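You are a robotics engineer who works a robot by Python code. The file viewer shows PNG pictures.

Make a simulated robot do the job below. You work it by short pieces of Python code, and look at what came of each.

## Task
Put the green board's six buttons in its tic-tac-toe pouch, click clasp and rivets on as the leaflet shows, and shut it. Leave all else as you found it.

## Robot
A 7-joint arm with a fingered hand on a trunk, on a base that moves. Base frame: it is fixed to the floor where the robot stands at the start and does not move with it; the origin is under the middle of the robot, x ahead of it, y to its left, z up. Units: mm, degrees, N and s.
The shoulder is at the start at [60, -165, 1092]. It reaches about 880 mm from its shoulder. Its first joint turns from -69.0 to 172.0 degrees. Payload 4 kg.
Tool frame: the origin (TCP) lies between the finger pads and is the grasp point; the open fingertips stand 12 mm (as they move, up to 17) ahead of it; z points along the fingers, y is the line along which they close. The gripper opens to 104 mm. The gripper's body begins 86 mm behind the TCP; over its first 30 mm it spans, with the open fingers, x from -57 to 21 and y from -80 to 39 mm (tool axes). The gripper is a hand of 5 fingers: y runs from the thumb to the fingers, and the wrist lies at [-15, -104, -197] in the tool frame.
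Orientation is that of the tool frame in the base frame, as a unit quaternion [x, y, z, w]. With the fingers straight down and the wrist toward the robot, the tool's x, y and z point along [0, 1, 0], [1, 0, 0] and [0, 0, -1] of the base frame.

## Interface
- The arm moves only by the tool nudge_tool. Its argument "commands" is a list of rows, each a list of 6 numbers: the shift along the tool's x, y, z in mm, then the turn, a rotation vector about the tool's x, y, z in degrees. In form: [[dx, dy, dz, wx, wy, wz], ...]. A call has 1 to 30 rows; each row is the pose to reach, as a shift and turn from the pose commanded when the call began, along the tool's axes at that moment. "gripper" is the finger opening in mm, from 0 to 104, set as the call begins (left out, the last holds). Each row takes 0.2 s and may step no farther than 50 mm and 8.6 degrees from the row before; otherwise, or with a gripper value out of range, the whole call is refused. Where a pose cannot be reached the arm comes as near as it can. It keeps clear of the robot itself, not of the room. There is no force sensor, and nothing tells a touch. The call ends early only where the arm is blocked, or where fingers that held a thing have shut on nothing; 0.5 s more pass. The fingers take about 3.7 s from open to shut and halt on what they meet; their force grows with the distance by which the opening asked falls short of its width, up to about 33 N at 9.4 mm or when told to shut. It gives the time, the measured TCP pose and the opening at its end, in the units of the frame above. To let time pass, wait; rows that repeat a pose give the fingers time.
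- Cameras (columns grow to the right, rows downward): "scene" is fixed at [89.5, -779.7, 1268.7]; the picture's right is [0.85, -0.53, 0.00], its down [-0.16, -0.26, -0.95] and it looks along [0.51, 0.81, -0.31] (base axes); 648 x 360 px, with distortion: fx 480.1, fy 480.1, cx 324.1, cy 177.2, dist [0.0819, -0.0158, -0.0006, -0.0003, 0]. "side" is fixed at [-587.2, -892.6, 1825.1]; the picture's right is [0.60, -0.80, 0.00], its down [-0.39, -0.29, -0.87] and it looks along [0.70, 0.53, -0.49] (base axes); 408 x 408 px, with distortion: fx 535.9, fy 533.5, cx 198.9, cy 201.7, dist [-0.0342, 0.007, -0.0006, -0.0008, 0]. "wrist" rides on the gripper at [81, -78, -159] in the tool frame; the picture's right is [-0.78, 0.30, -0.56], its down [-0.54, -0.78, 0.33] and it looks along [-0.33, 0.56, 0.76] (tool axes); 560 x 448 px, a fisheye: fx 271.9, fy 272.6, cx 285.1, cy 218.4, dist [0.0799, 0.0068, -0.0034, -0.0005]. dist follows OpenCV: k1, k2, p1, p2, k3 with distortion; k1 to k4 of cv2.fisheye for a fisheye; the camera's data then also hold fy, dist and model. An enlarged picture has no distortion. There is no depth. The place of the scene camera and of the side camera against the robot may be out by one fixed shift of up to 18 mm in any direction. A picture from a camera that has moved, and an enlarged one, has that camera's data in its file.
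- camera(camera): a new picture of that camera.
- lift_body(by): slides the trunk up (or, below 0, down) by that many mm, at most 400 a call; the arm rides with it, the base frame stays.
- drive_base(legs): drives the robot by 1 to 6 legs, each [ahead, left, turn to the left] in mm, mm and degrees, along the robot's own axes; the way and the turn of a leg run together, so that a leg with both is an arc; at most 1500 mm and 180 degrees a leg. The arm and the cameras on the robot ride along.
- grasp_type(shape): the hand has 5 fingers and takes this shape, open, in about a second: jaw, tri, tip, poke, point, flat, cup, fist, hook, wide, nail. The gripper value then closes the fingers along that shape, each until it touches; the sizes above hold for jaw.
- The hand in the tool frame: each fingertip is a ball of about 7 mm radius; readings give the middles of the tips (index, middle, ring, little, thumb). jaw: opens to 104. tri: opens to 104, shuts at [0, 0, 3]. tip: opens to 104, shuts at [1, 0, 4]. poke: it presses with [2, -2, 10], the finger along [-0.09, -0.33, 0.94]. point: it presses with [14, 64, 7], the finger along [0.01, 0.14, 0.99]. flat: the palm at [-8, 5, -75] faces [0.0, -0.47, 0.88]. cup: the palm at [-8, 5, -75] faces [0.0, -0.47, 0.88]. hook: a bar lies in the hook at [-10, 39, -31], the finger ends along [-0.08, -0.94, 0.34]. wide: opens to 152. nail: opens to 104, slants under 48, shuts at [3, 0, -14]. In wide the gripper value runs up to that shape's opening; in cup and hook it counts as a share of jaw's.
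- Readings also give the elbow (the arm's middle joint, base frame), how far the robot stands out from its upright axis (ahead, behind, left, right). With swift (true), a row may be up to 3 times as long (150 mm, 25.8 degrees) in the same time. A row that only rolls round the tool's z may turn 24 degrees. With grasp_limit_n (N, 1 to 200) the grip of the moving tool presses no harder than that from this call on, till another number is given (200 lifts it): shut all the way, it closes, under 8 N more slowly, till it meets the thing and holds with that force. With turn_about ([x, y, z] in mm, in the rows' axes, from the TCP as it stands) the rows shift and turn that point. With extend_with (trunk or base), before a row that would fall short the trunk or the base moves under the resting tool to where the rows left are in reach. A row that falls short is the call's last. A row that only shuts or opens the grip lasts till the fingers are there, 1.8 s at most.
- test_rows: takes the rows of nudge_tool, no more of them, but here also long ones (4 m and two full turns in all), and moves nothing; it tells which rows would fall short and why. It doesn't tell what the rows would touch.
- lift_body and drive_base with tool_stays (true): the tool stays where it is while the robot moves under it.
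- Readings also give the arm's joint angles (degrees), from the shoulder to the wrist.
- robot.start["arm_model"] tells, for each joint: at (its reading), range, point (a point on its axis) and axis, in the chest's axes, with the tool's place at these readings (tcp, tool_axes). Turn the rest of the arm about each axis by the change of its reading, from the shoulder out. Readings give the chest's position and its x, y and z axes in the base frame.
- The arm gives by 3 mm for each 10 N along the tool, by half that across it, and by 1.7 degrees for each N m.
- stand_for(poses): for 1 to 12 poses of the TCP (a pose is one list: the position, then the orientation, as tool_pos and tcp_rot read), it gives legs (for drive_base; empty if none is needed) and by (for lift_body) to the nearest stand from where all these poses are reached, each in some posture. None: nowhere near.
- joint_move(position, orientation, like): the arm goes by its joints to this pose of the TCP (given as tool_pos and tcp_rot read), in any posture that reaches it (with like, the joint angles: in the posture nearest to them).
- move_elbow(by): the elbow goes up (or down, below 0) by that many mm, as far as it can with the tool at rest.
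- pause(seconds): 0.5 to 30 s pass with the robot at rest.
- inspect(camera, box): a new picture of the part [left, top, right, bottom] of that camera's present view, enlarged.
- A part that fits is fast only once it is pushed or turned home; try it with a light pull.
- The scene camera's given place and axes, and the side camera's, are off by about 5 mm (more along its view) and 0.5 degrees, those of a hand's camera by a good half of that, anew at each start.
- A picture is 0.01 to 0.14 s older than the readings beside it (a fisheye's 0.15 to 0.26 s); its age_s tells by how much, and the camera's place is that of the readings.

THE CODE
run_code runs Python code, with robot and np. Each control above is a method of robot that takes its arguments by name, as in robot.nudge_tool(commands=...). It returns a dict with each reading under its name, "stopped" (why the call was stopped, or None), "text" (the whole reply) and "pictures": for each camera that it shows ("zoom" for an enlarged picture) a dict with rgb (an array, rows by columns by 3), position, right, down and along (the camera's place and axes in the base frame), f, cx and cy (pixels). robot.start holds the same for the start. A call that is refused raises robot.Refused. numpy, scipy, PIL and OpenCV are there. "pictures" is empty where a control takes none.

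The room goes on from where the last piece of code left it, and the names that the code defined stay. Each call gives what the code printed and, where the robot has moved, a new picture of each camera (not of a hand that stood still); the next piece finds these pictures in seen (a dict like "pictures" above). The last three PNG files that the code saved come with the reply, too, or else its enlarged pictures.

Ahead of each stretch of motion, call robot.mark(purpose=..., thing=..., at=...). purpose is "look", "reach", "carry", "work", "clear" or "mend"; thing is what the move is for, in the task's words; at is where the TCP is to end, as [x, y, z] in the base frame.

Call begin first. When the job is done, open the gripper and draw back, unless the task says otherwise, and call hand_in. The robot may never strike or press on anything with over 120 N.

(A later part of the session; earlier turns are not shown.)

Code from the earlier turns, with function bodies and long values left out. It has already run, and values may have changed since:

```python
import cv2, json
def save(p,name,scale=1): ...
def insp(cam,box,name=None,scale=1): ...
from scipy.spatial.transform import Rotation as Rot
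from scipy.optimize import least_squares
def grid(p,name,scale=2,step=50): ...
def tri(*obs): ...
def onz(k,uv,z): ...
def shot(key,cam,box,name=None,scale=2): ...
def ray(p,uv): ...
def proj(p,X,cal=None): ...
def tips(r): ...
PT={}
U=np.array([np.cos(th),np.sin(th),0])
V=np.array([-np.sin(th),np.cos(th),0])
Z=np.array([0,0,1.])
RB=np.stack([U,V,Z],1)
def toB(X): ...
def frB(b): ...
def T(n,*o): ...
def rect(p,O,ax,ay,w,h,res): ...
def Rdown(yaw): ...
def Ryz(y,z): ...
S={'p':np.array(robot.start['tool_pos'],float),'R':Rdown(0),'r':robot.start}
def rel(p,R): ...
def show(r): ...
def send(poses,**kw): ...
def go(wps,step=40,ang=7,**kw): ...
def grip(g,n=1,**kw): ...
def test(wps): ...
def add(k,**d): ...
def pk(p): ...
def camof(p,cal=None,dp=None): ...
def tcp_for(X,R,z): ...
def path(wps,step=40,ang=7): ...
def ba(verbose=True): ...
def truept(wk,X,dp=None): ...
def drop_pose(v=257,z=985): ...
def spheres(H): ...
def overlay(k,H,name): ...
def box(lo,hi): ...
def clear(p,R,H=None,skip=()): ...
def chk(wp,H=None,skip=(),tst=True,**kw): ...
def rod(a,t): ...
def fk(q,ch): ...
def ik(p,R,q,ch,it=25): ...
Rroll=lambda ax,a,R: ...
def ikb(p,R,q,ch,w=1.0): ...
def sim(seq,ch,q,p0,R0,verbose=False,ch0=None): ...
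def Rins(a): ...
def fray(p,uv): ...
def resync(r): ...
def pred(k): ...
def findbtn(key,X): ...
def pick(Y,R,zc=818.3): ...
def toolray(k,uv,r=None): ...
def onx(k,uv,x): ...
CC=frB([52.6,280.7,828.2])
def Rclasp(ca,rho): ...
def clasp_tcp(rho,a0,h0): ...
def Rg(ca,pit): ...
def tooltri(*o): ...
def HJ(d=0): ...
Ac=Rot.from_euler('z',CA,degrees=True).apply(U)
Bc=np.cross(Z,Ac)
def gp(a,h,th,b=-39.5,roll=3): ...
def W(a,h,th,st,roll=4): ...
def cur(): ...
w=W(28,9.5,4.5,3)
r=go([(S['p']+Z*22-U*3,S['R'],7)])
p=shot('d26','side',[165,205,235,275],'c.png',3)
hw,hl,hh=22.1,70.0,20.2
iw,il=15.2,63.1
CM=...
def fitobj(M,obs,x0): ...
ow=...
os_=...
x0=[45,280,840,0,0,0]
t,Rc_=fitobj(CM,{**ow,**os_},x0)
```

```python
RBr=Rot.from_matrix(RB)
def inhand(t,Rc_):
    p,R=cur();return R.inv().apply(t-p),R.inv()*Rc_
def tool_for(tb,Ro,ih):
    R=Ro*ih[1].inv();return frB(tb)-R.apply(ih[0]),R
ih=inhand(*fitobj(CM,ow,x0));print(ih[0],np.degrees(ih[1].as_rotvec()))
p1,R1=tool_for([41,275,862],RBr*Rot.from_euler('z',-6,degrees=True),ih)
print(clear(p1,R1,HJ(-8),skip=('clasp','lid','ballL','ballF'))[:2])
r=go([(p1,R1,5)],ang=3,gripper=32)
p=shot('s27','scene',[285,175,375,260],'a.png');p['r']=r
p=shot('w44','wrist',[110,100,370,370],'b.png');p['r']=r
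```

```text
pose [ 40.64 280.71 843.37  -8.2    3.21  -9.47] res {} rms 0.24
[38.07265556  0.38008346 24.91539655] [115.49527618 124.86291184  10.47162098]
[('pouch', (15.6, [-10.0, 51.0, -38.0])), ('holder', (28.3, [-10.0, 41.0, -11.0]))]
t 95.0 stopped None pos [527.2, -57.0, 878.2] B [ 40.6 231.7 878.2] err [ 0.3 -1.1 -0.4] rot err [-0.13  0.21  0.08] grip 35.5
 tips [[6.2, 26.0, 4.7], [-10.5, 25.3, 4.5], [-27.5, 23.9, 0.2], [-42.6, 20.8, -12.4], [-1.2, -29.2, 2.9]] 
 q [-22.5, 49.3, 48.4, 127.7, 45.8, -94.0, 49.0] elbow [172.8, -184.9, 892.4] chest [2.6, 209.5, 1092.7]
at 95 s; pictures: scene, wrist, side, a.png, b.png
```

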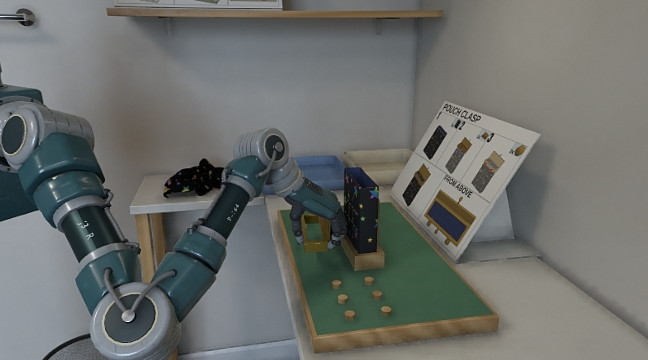

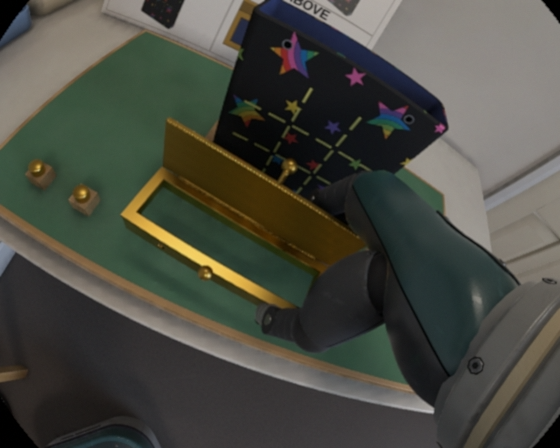

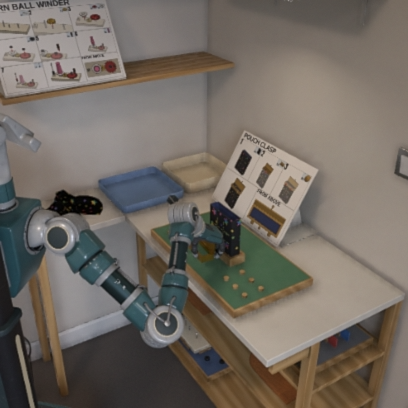

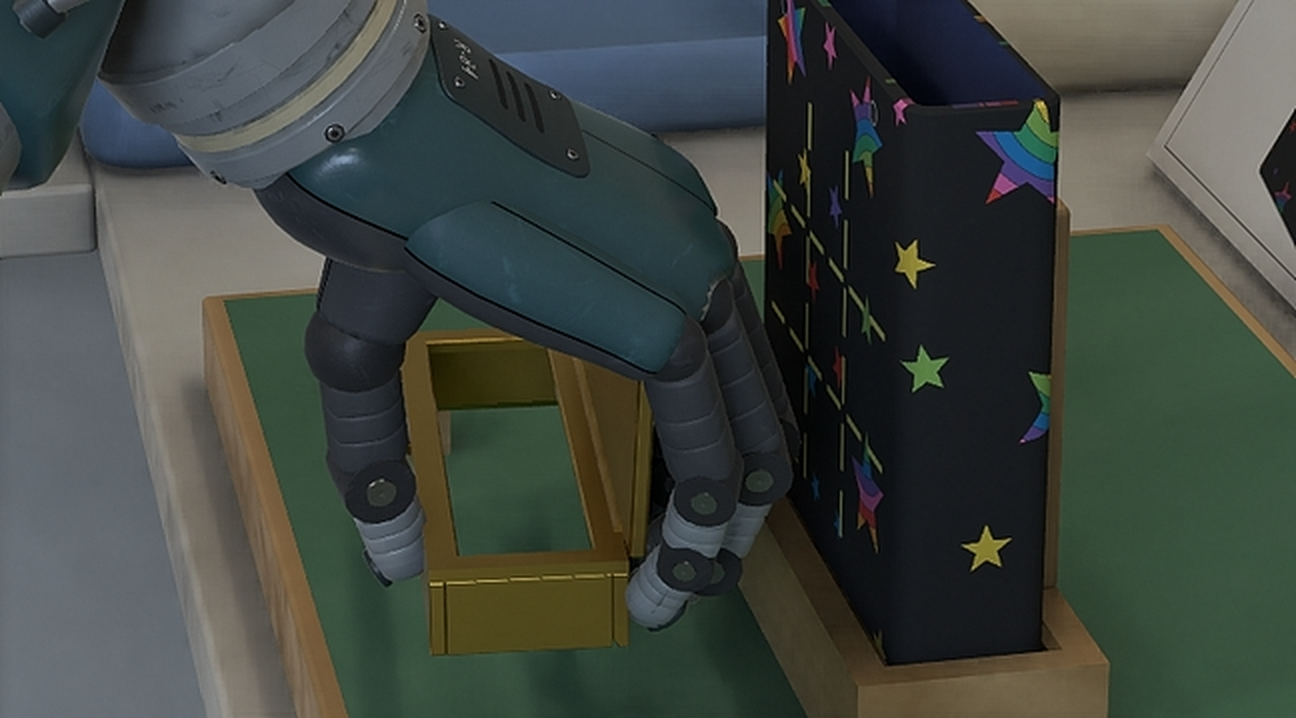

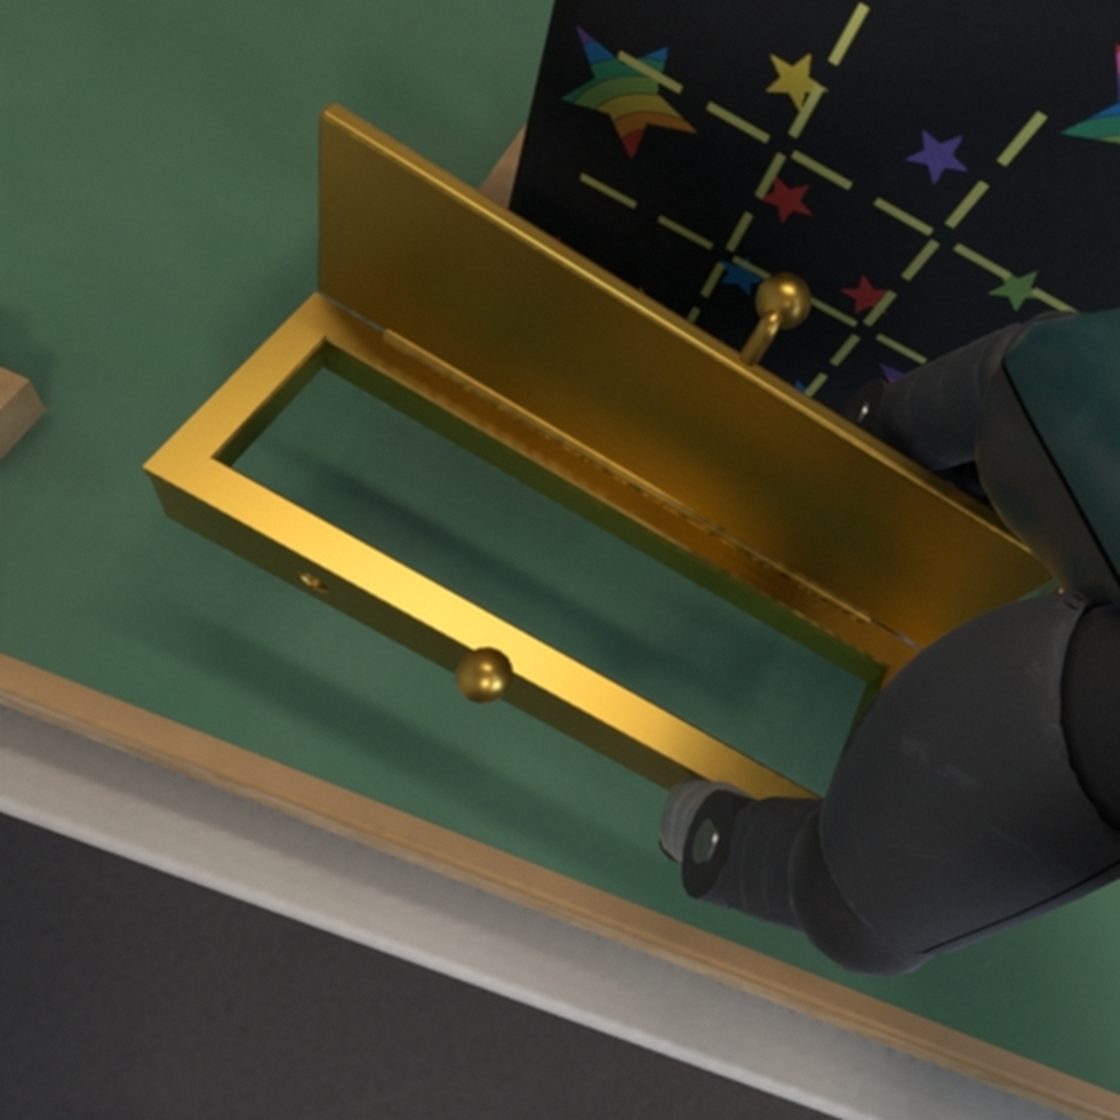

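```python
ow={'w44':dict(FL=(143,467),BL=(317,294),iFL=(215,458),iBL=(326,340),iBR=(885,670),ball=(484,675),hL=(313,582),FLb=(167,515))}
os_={'s27':dict(iFL=(427,344),iFR=(458,555),iBR=(591,549),FR=(428,564),BR=(627,558),FRb=(432,655),BRb=(627,645))}
fitobj(CM,ow,x0);ih=inhand(*fitobj(CM,{**ow,**os_},x0))
def CW(tb,yaw,st): 
    p,R=tool_for(tb,RBr*Rot.from_euler('z',yaw,degrees=True),ih);return (p,R,st)
wp=[CW([41,268,935],-4,18),CW([50,262,1000],-2,20),CW([105,258.5,1012],0,18),CW([133.7,257.7,1001],0,13),CW([133.7,257.7,997],0,3)]
chk(wp+[CW([133.7,257.7,970],0,10)],HJ(-8),skip=('clasp','lid','ballL','ballF'))
print([toB(p+R.apply(ih[0])).tolist() for p,R in path(wp)])
```

```text
pose [ 42.66 273.02 861.56   0.07  -0.05  -5.82] res {} rms 0.25
pose [ 42.46 272.9  862.22  -0.74  -0.11  -6.05] res {('s27', 'FR'): 1.2, ('s27', 'FRb'): 0.8} rms 0.5
[ 40.  231.2 895.8] [('pouch', (15.3, [-10.0, 51.0, -38.0])), ('holder', (40.2, [-10.0, 28.0, 4.0]))]
[ 40.2 229.7 913.4] [('pouch', (15.0, [-10.0, 51.0, -38.0])), ('back', (51.0, [-10.0, 51.0, -38.0]))]
[ 40.4 228.2 931.5] [('pouch', (14.6, [-10.0, 51.0, -38.0])), ('back', (50.8, [-10.0, 51.0, -38.0]))]
[ 40.7 226.6 950. ] [('pouch', (14.1, [-10.0, 51.0, -38.0])), ('back', (54.6, [-10.0, 51.0, -38.0]))]
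[ 41.9 224.7 971.8] [('pouch', (17.9, [-10.0, 48.0, -31.0])), ('back', (61.3, [-10.0, 44.0, -18.0]))]
[ 44.9 222.8 995.2] [('pouch', (23.6, [-10.0, 41.0, -11.0])), ('back', (68.6, [-10.0, 41.0, -11.0]))]
[  49.3  221.  1012.4] [('pouch', (31.5, [-10.0, 37.0, -6.0])), ('back', (76.1, [-10.0, 41.0, -11.0]))]
[  57.9  219.7 1019.3] [('pouch', (30.0, [-28.0, 29.0, -1.0])), ('back', (75.1, [-29.0, 35.0, -8.0]))]
[  76.7  218.4 1024.1] [('pouch', (23.4, [-10.0, 28.0, 4.0])), ('back', (65.4, [-10.0, 28.0, 4.0]))]
[  97.9  217.5 1027. ] [('pouch', (24.6, [-10.0, 28.0, 4.0])), ('back', (57.0, [-10.0, 28.0, 4.0]))]
[ 114.1  216.9 1026.7] [('pouch', (24.3, [-10.0, 28.0, 4.0])), ('back', (52.4, [-10.0, 28.0, 4.0]))]
[ 129.4  216.5 1021.5] [('pouch', (19.9, [-10.0, 28.0, 4.0])), ('back', (46.6, [-10.0, 28.0, 4.0]))]
[ 136.3  216.3 1016.3] [('pouch', (17.6, [-10.0, 28.0, 4.0])), ('back', (41.5, [-10.0, 28.0, 4.0]))]
[ 136.3  216.3 1013.5] [('pouch', (15.3, [-10.0, 28.0, 4.0])), ('back', (38.7, [-10.0, 28.0, 4.0]))]
[ 136.3  216.3 1008.2] [('pouch', (10.8, [0.0, -28.0, 4.0])), ('back', (33.4, [-10.0, 28.0, 4.0]))]
[136.3 216.3 998.6] [('pouch', (2.4, [0.0, -28.0, 4.0])), ('back', (23.8, [-10.0, 28.0, 4.0]))]
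[136.3 216.3 985.4] [('pouch', (-1.7, [0.0, -28.0, 4.0])), ('back', (10.8, [-10.0, 28.0, 4.0]))]
every row is in reach

[[41.5, 272.6, 879.2], [41.3, 271.3, 896.0], [41.1, 269.8, 913.3], [41.0, 268.3, 931.0], [41.5, 266.7, 950.7], [43.5, 264.8, 973.4], [46.9, 263.0, 992.4], [52.0, 261.6, 1001.7], [66.2, 260.4, 1006.8], [86.0, 259.3, 1010.5], [103.7, 258.6, 1012.0], [118.5, 258.1, 1009.4], [131.0, 257.8, 1003.7], [133.7, 257.7, 999.7], [133.7, 257.7, 997.0]]
at 95 s; pictures: scene, wrist, side
```

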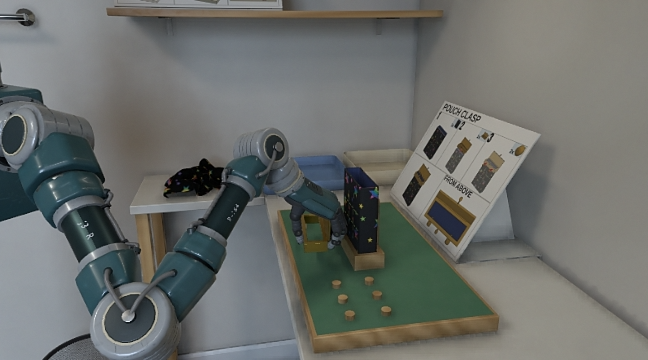

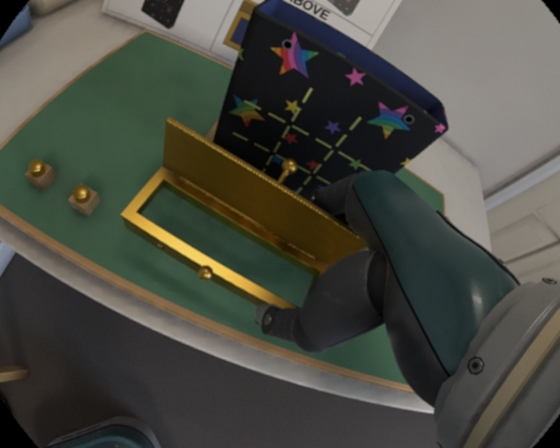

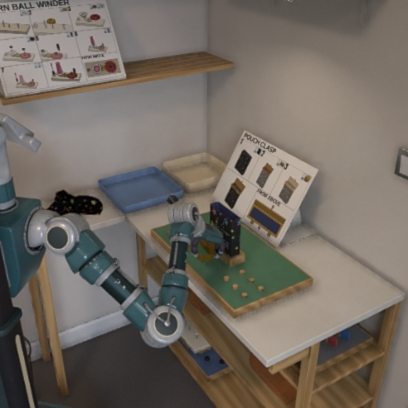

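```python
r=go(wp)
p=shot('s28','scene',[325,140,405,205],'a.png');p['r']=r;pred('s28')
p=shot('w45','wrist',[110,120,370,390],'b.png');p['r']=r;pred('w45')
p=shot('d28','side',[190,170,258,238],'c.png',3);p['r']=r;pred('d28')
```

```text
t 98.5 stopped None pos [610.3, -104.8, 1012.7] B [ 135.4  217.1 1012.7] err [-0.5  1.   0.3] rot err [-0.36  0.04 -0.2 ] grip 35.9
 tips [[6.4, 25.2, 3.8], [-11.0, 23.9, 4.3], [-27.3, 23.5, 1.2], [-42.6, 20.8, -12.4], [-1.2, -29.2, 2.9]] 
 q [-17.5, 74.7, 53.2, 102.5, 65.7, -92.1, 40.3] elbow [252.1, -217.7, 1020.0] chest [3.1, 208.6, 1092.3]
{'H1': [440.0, 392.0], 'H2': [553.0, 534.0], 'stP': [497.0, 444.0]}
{'A1': [694.0, 1048.0], 'A2': [819.0, 1110.0], 'B1': [765.0, 857.0], 'B2': [876.0, 916.0], 'B3': [984.0, 974.0], 'X1': [829.0, 701.0], 'X2': [1053.0, 840.0], 'G2': [1118.0, 619.0], 'ballF': [152.0, 954.0], 'ballL': [383.0, 703.0], 'ciFL': [17.0, 787.0], 'ciBL': [112.0, 690.0], 'ciFR': [403.0, 1031.0], 'ciBR': [470.0, 923.0], 'H1': [328.0, 510.0], 'H2': [663.0, 695.0], 'stYl': [681.0, 715.0], 'stG': [701.0, 746.0], 'stYu': [718.0, 742.0], 'stP': [506.0, 602.0], 'hFR': [646.0, 833.0], 'hBR': [719.0, 669.0], 'hFRb': [625.0, 834.0], 'X3': [94.0, 224.0], 'O2': [191.0, 369.0], 'O3': [204.0, 544.0]}
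{'ballL': [410.0, 1194.0], 'H1': [418.0, 709.0], 'H2': [668.0, 907.0], 'stG': [769.0, 1215.0], 'stYu': [754.0, 1095.0], 'stP': [545.0, 792.0], 'X3': [336.0, 891.0], 'O2': [377.0, 1067.0]}
at 98 s; pictures: scene, wrist, side, a.png, b.png, c.png
```

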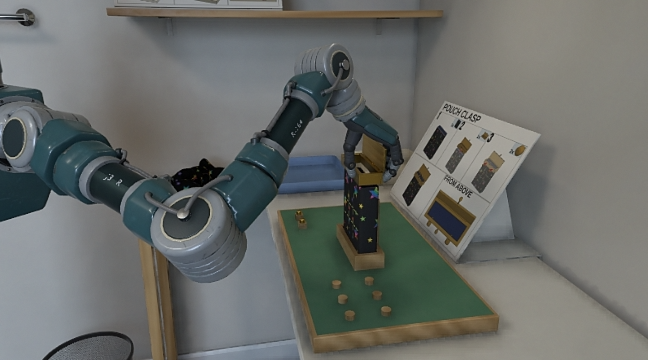

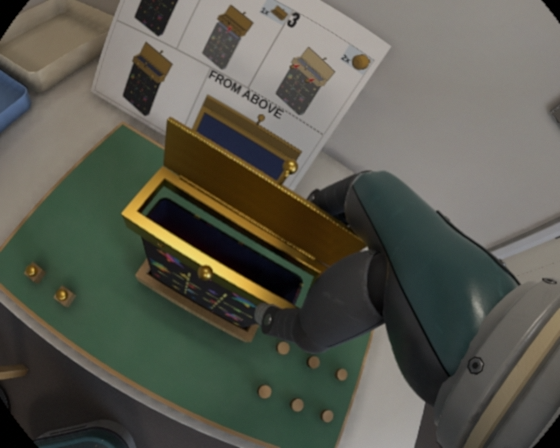

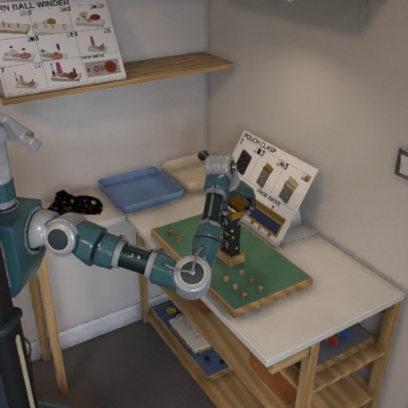

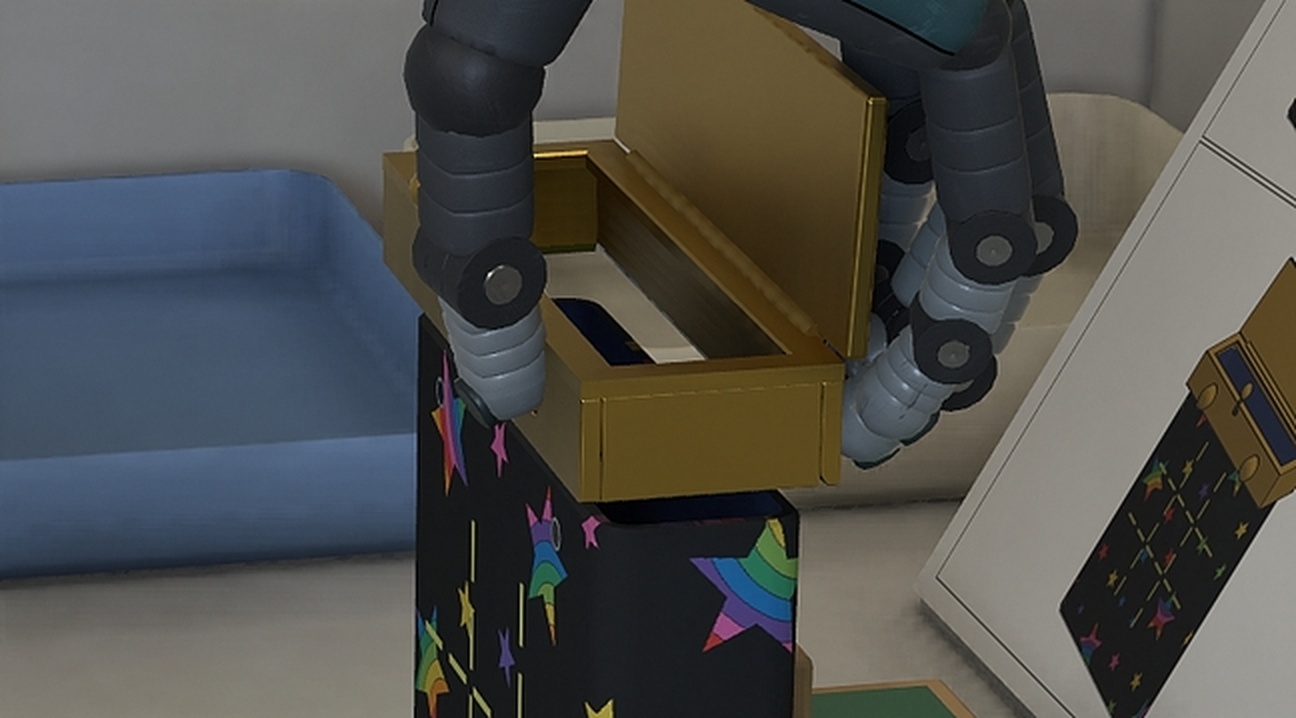

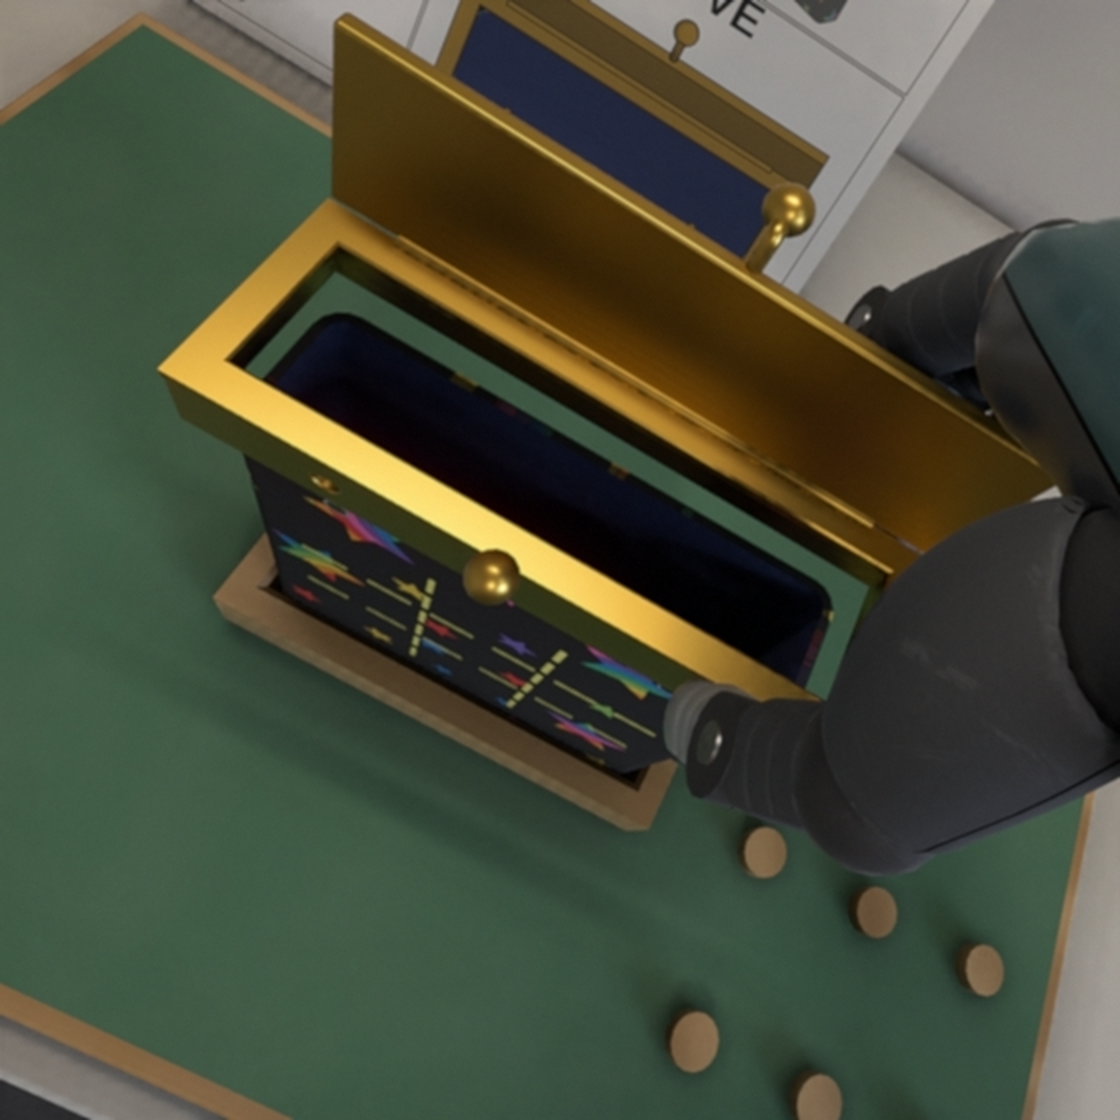

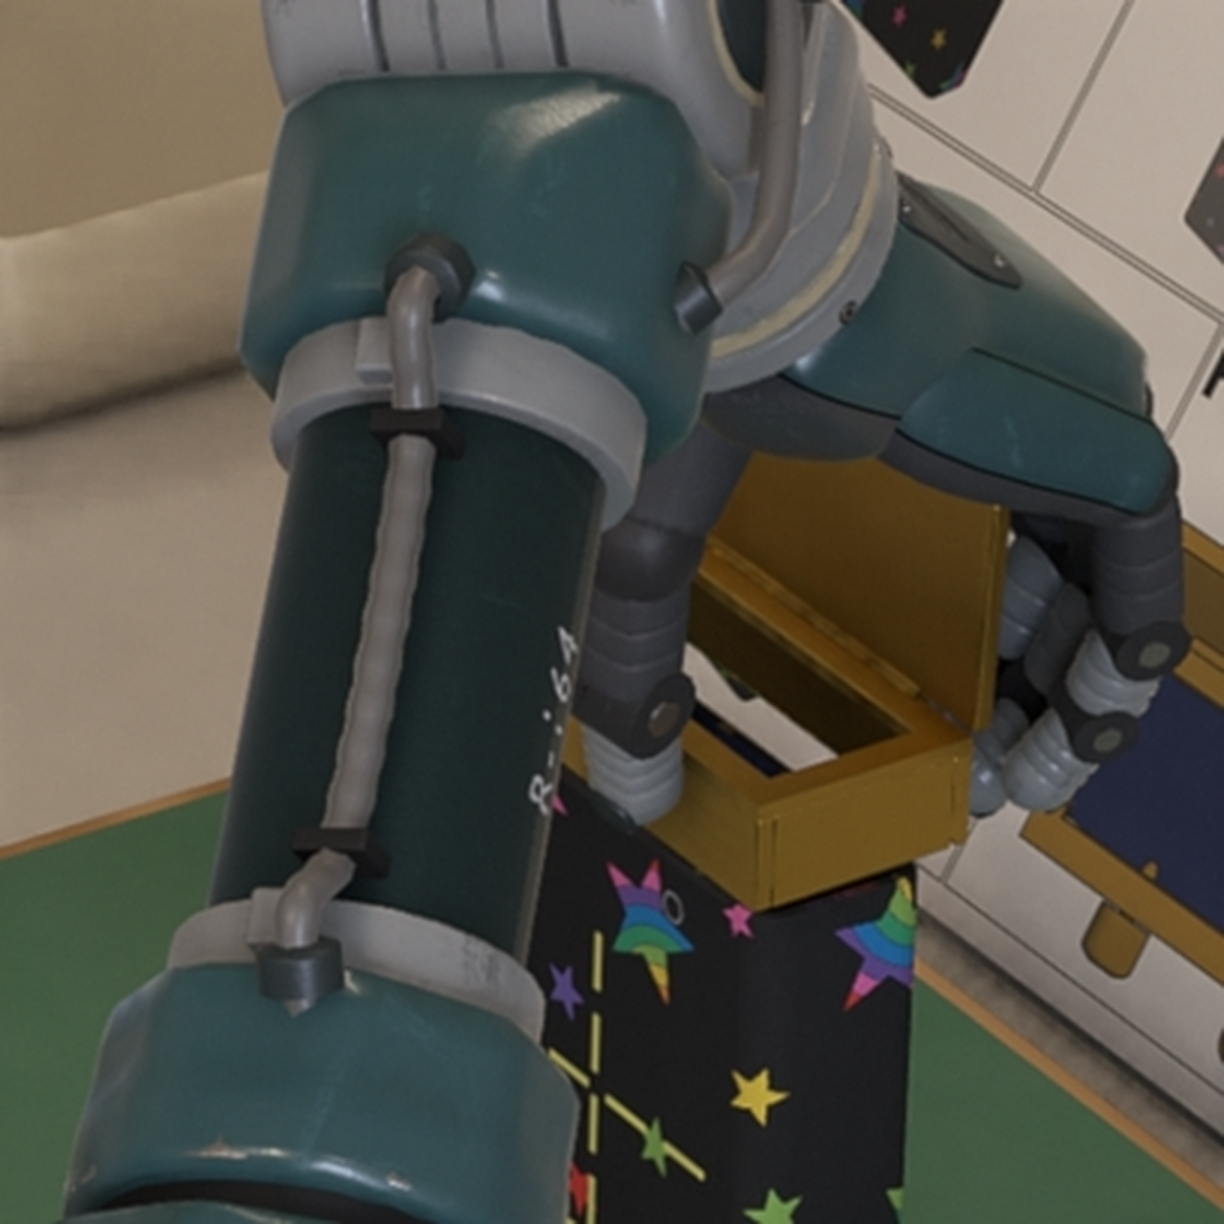

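```python
x1=[133,257,997,0,0,0]
ow={'w45':dict(FL=(158,370),BL=(330,198),iFL=(229,361),iBL=(339,244),iBR=(889,573),ball=(491,577),hL=(326,485),FLb=(182,418))}
os_={'s28':dict(FL=(384,154),FLb=(385,264),BL=(614,139),iBL=(587,151),iFR=(610,367),iBR=(791,354),FR=(582,379),BR=(843,363),FRb=(579,502),BRb=(838,485)),'d28':dict(FR=(759,804),FRb=(755,911),BRb=(966,838),iFR=(770,777),iBR=(911,730))}
tw_,Rw_=fitobj(CM,ow,x1);ts_,Rs_=fitobj(CM,os_,x1);t,Rc_=fitobj(CM,{**ow,**os_},x1)
T('H2',('s28',(557,534)),('d28',(673,907)));print(toB(PT['H2']))
p=shot('w46','wrist',[125,170,320,335]);
res=7
im=rect('w46',frB([170,340,987.2]),-V,-U,165,70,res).astype(float)
im=(255*(im/255)**0.5).astype(np.uint8).copy()
for u in [115.6,151.4]: cv2.line(im,(0,int((170-u)*res)),(2000,int((170-u)*res)),(255,0,0),1)
for v in [257.8-66,257.8+66]: cv2.line(im,(int((340-v)*res),0),(int((340-v)*res),2000),(255,0,0),1)
save(im,'a.png')
p=shot('w47','wrist',[160,205,270,290]);save((255*np.clip(p['rgb']/60,0,1)**0.6).astype(np.uint8),'b.png')
```

```text
pose [135.23 256.05 995.14   0.28  -0.72  -0.23] res {} rms 0.31
pose [133.4  256.38 995.67   0.24  -0.41  -0.16] res {('s28', 'FLb'): 1.0, ('s28', 'BRb'): 0.8, ('d28', 'iBR'): 0.7} rms 0.47
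pose [133.93 255.97 995.85   0.24  -0.36  -0.62] res {('w45', 'BL'): 0.8, ('w45', 'iFL'): 0.8, ('w45', 'iBR'): 1.2, ('w45', 'ball'): 0.9, ('w45', 'hL'): 0.8, ('w45', 'FLb'): 0.9, ('s28', 'FL'): 1.1, ('s28', 'FLb'): 1.4, ('s28', 'BL'): 1.2, ('s28', 'iBL'): 1.3, ('s28', 'BRb'): 0.8, ('d28', 'iBR'): 1.0} rms 0.8
H2 [592.  -97.9 978.6] [115.8 216.9 978.6] [0.1, 0.1]
[115.4 217.8 978.3]
at 98 s; pictures: a.png, b.png
```

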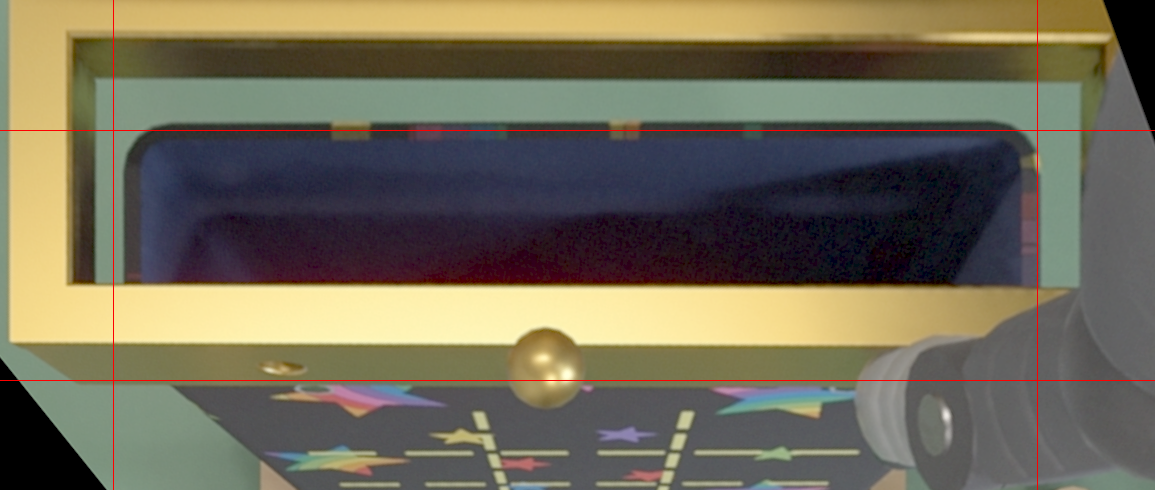

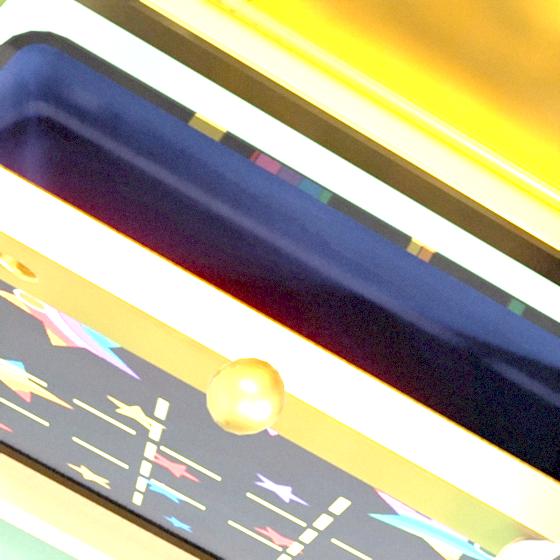

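```python
CT=frB([133.6,256.2,995.6])
def adj(c,d,rv=(0,0,0)):
    dR=Rot.from_rotvec(RB@np.radians(rv));return c+dR.apply(S['p']-c)+RB@np.array(d,float),dR*S['R']
p1,R1=adj(CT,[-0.15,0.7,-5],[-0.25,0.5,0.35])
r=go([(p1,R1,5),(p1-Z*10,R1,3.4)])
p=shot('s29','scene',[325,140,405,205],'a.png');p['r']=r
p=shot('w48','wrist',[110,120,370,390],'b.png');p['r']=r
```

```text
t 99.6 stopped None pos [611.5, -105.8, 998.6] B [136.9 216.6 998.6] err [ 0.1 -0.6  1. ] rot err [-0.15 -0.01 -0.07] grip 35.4
 tips [[6.4, 25.2, 3.8], [-11.0, 23.9, 4.3], [-27.3, 23.5, 1.2], [-42.6, 20.8, -12.4], [-0.9, -29.9, 2.8]] 
 q [-17.9, 73.8, 52.0, 102.5, 65.5, -90.9, 39.9] elbow [246.8, -216.8, 1014.5] chest [3.1, 208.5, 1092.3]
at 100 s; pictures: scene, wrist, side, a.png, b.png
```

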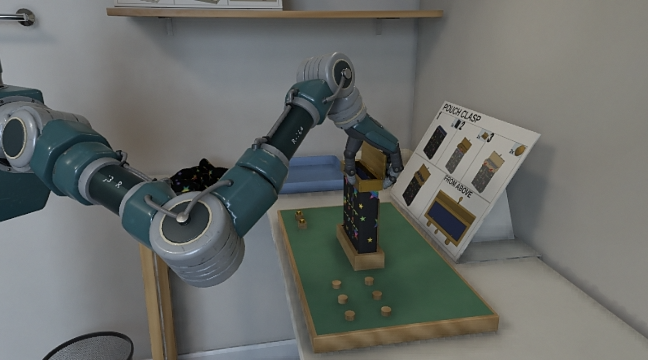

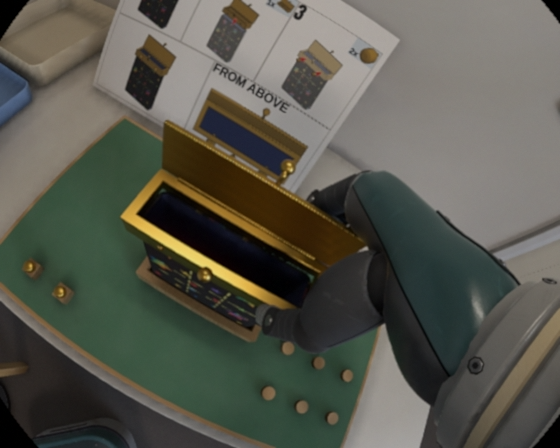

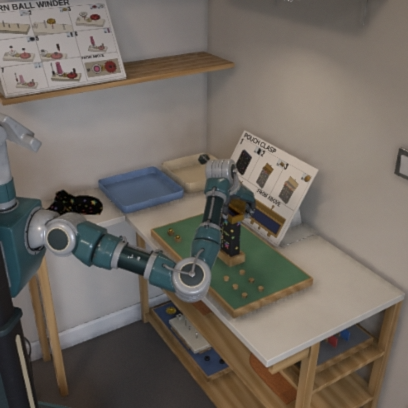

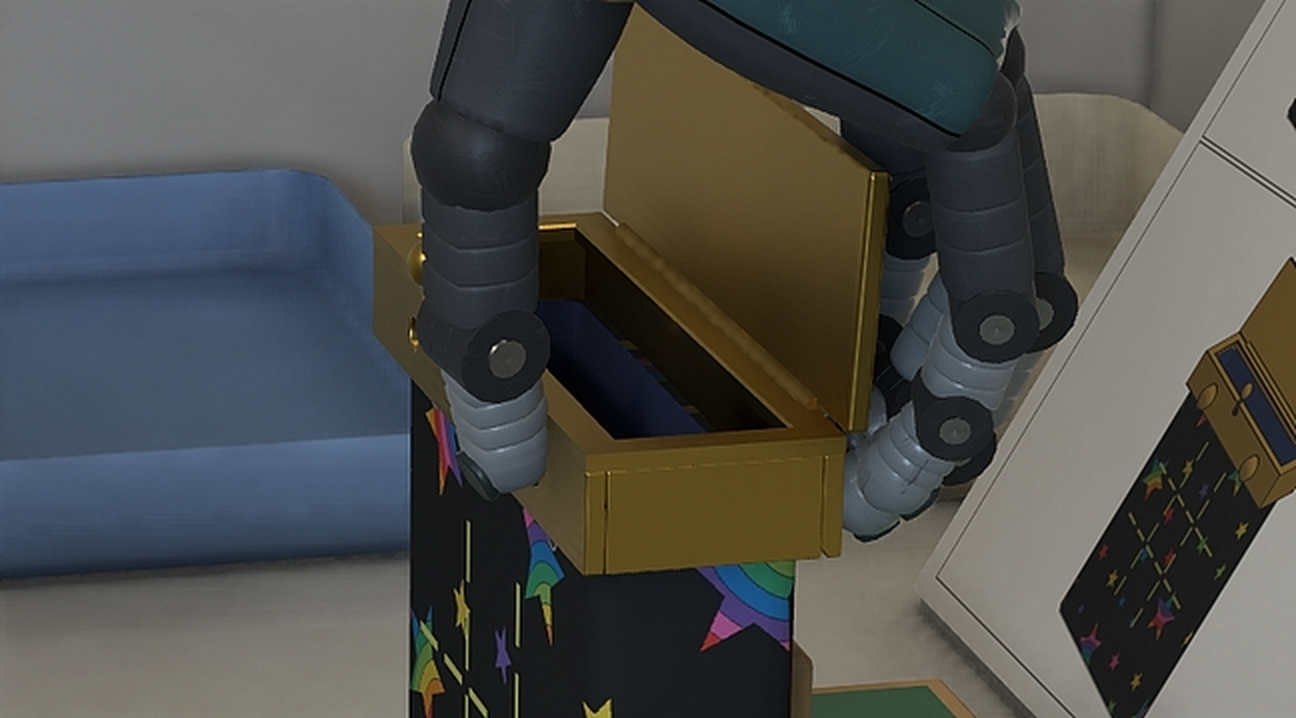

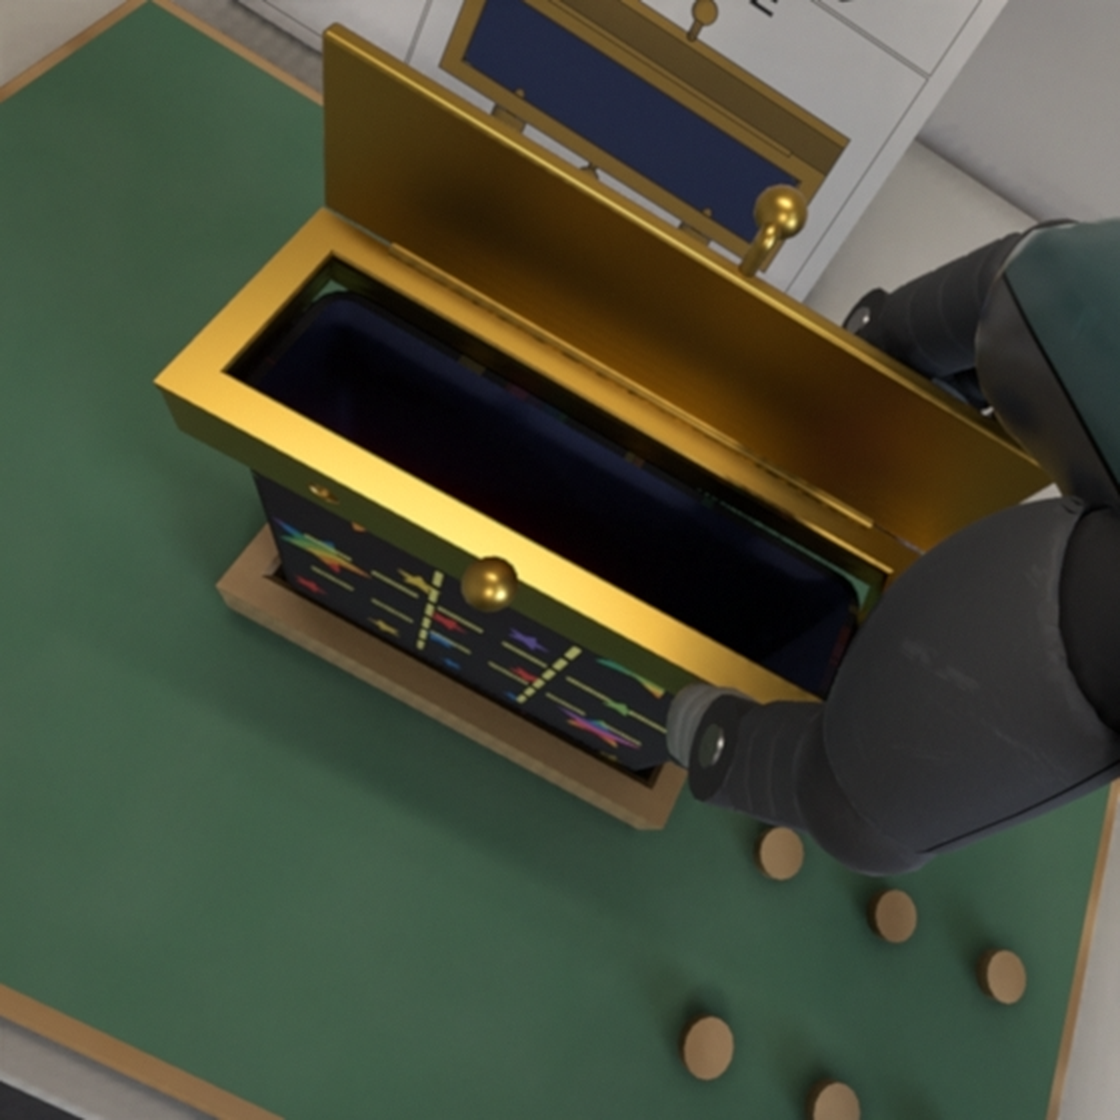

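```python
ow={'w48':dict(FL=(154,382),BL=(324,207),iFL=(224,371),iBL=(333,252),iBR=(890,574),ball=(489,584),hL=(322,493),FLb=(179,429))}
os_={'s29':dict(FL=(373,226),FLb=(374,336),BL=(603,211),iBL=(577,223),iFR=(614,439),iBR=(793,427),FR=(586,453),BR=(846,437),FRb=(584,575),BRb=(841,556))}
tw_,Rw_=fitobj(CM,ow,x1);ts_,Rs_=fitobj(CM,os_,x1)
```

```text
pose [133.39 258.48 981.64  -0.32  -0.09   0.79] res {} rms 0.27
pose [131.32 250.82 984.19  -0.4   -0.07   0.88] res {('s29', 'FLb'): 0.9} rms 0.39
at 100 s; pictures: none, as the robot has not moved
```

```python
CT=frB([133.3,257,981.5])
p1,R1=adj(CT,[0.4,0,-4],[0.2,0,-0.7])
robot.mark(purpose='work',thing='press the clasp home on the pouch',at=[float(x) for x in p1-Z*9.5])
r=go([(p1,R1,4),(p1-Z*9.5,R1,3.2)])
p=shot('s29','scene',[325,140,405,205],'a.png');p['r']=r
p=shot('w48','wrist',[110,120,370,390],'b.png');p['r']=r
p=shot('d29','side',[190,170,258,238],'c.png',3);p['r']=r
seat=lambda n:frB(np.array([133.4,256.9,970.5])+CM[n])
print({n:proj('s29',seat(n)).round().tolist() for n in ['FL','FLb','BL','FR','BR','FRb','BRb']})
```

```text
t 100.9 stopped None pos [610.8, -104.5, 986.2] B [135.8 217.5 986.2] err [-0.4  0.7  2.2] rot err [-0.2  -0.06  0.04] grip 35.5
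 tips [[6.4, 25.2, 3.8], [-11.0, 23.9, 4.3], [-27.3, 23.5, 1.2], [-42.6, 20.8, -12.4], [-0.2, -29.6, 4.1]] 
 q [-20.1, 72.7, 52.6, 103.3, 64.7, -89.4, 40.6] elbow [243.5, -218.8, 1008.6] chest [2.6, 208.7, 1092.1]
{'FL': [382.0, 285.0], 'FLb': [381.0, 387.0], 'BL': [610.0, 271.0], 'FR': [579.0, 526.0], 'BR': [840.0, 508.0], 'FRb': [577.0, 642.0], 'BRb': [835.0, 623.0]}
at 101 s; pictures: scene, wrist, side, a.png, b.png, c.png
```

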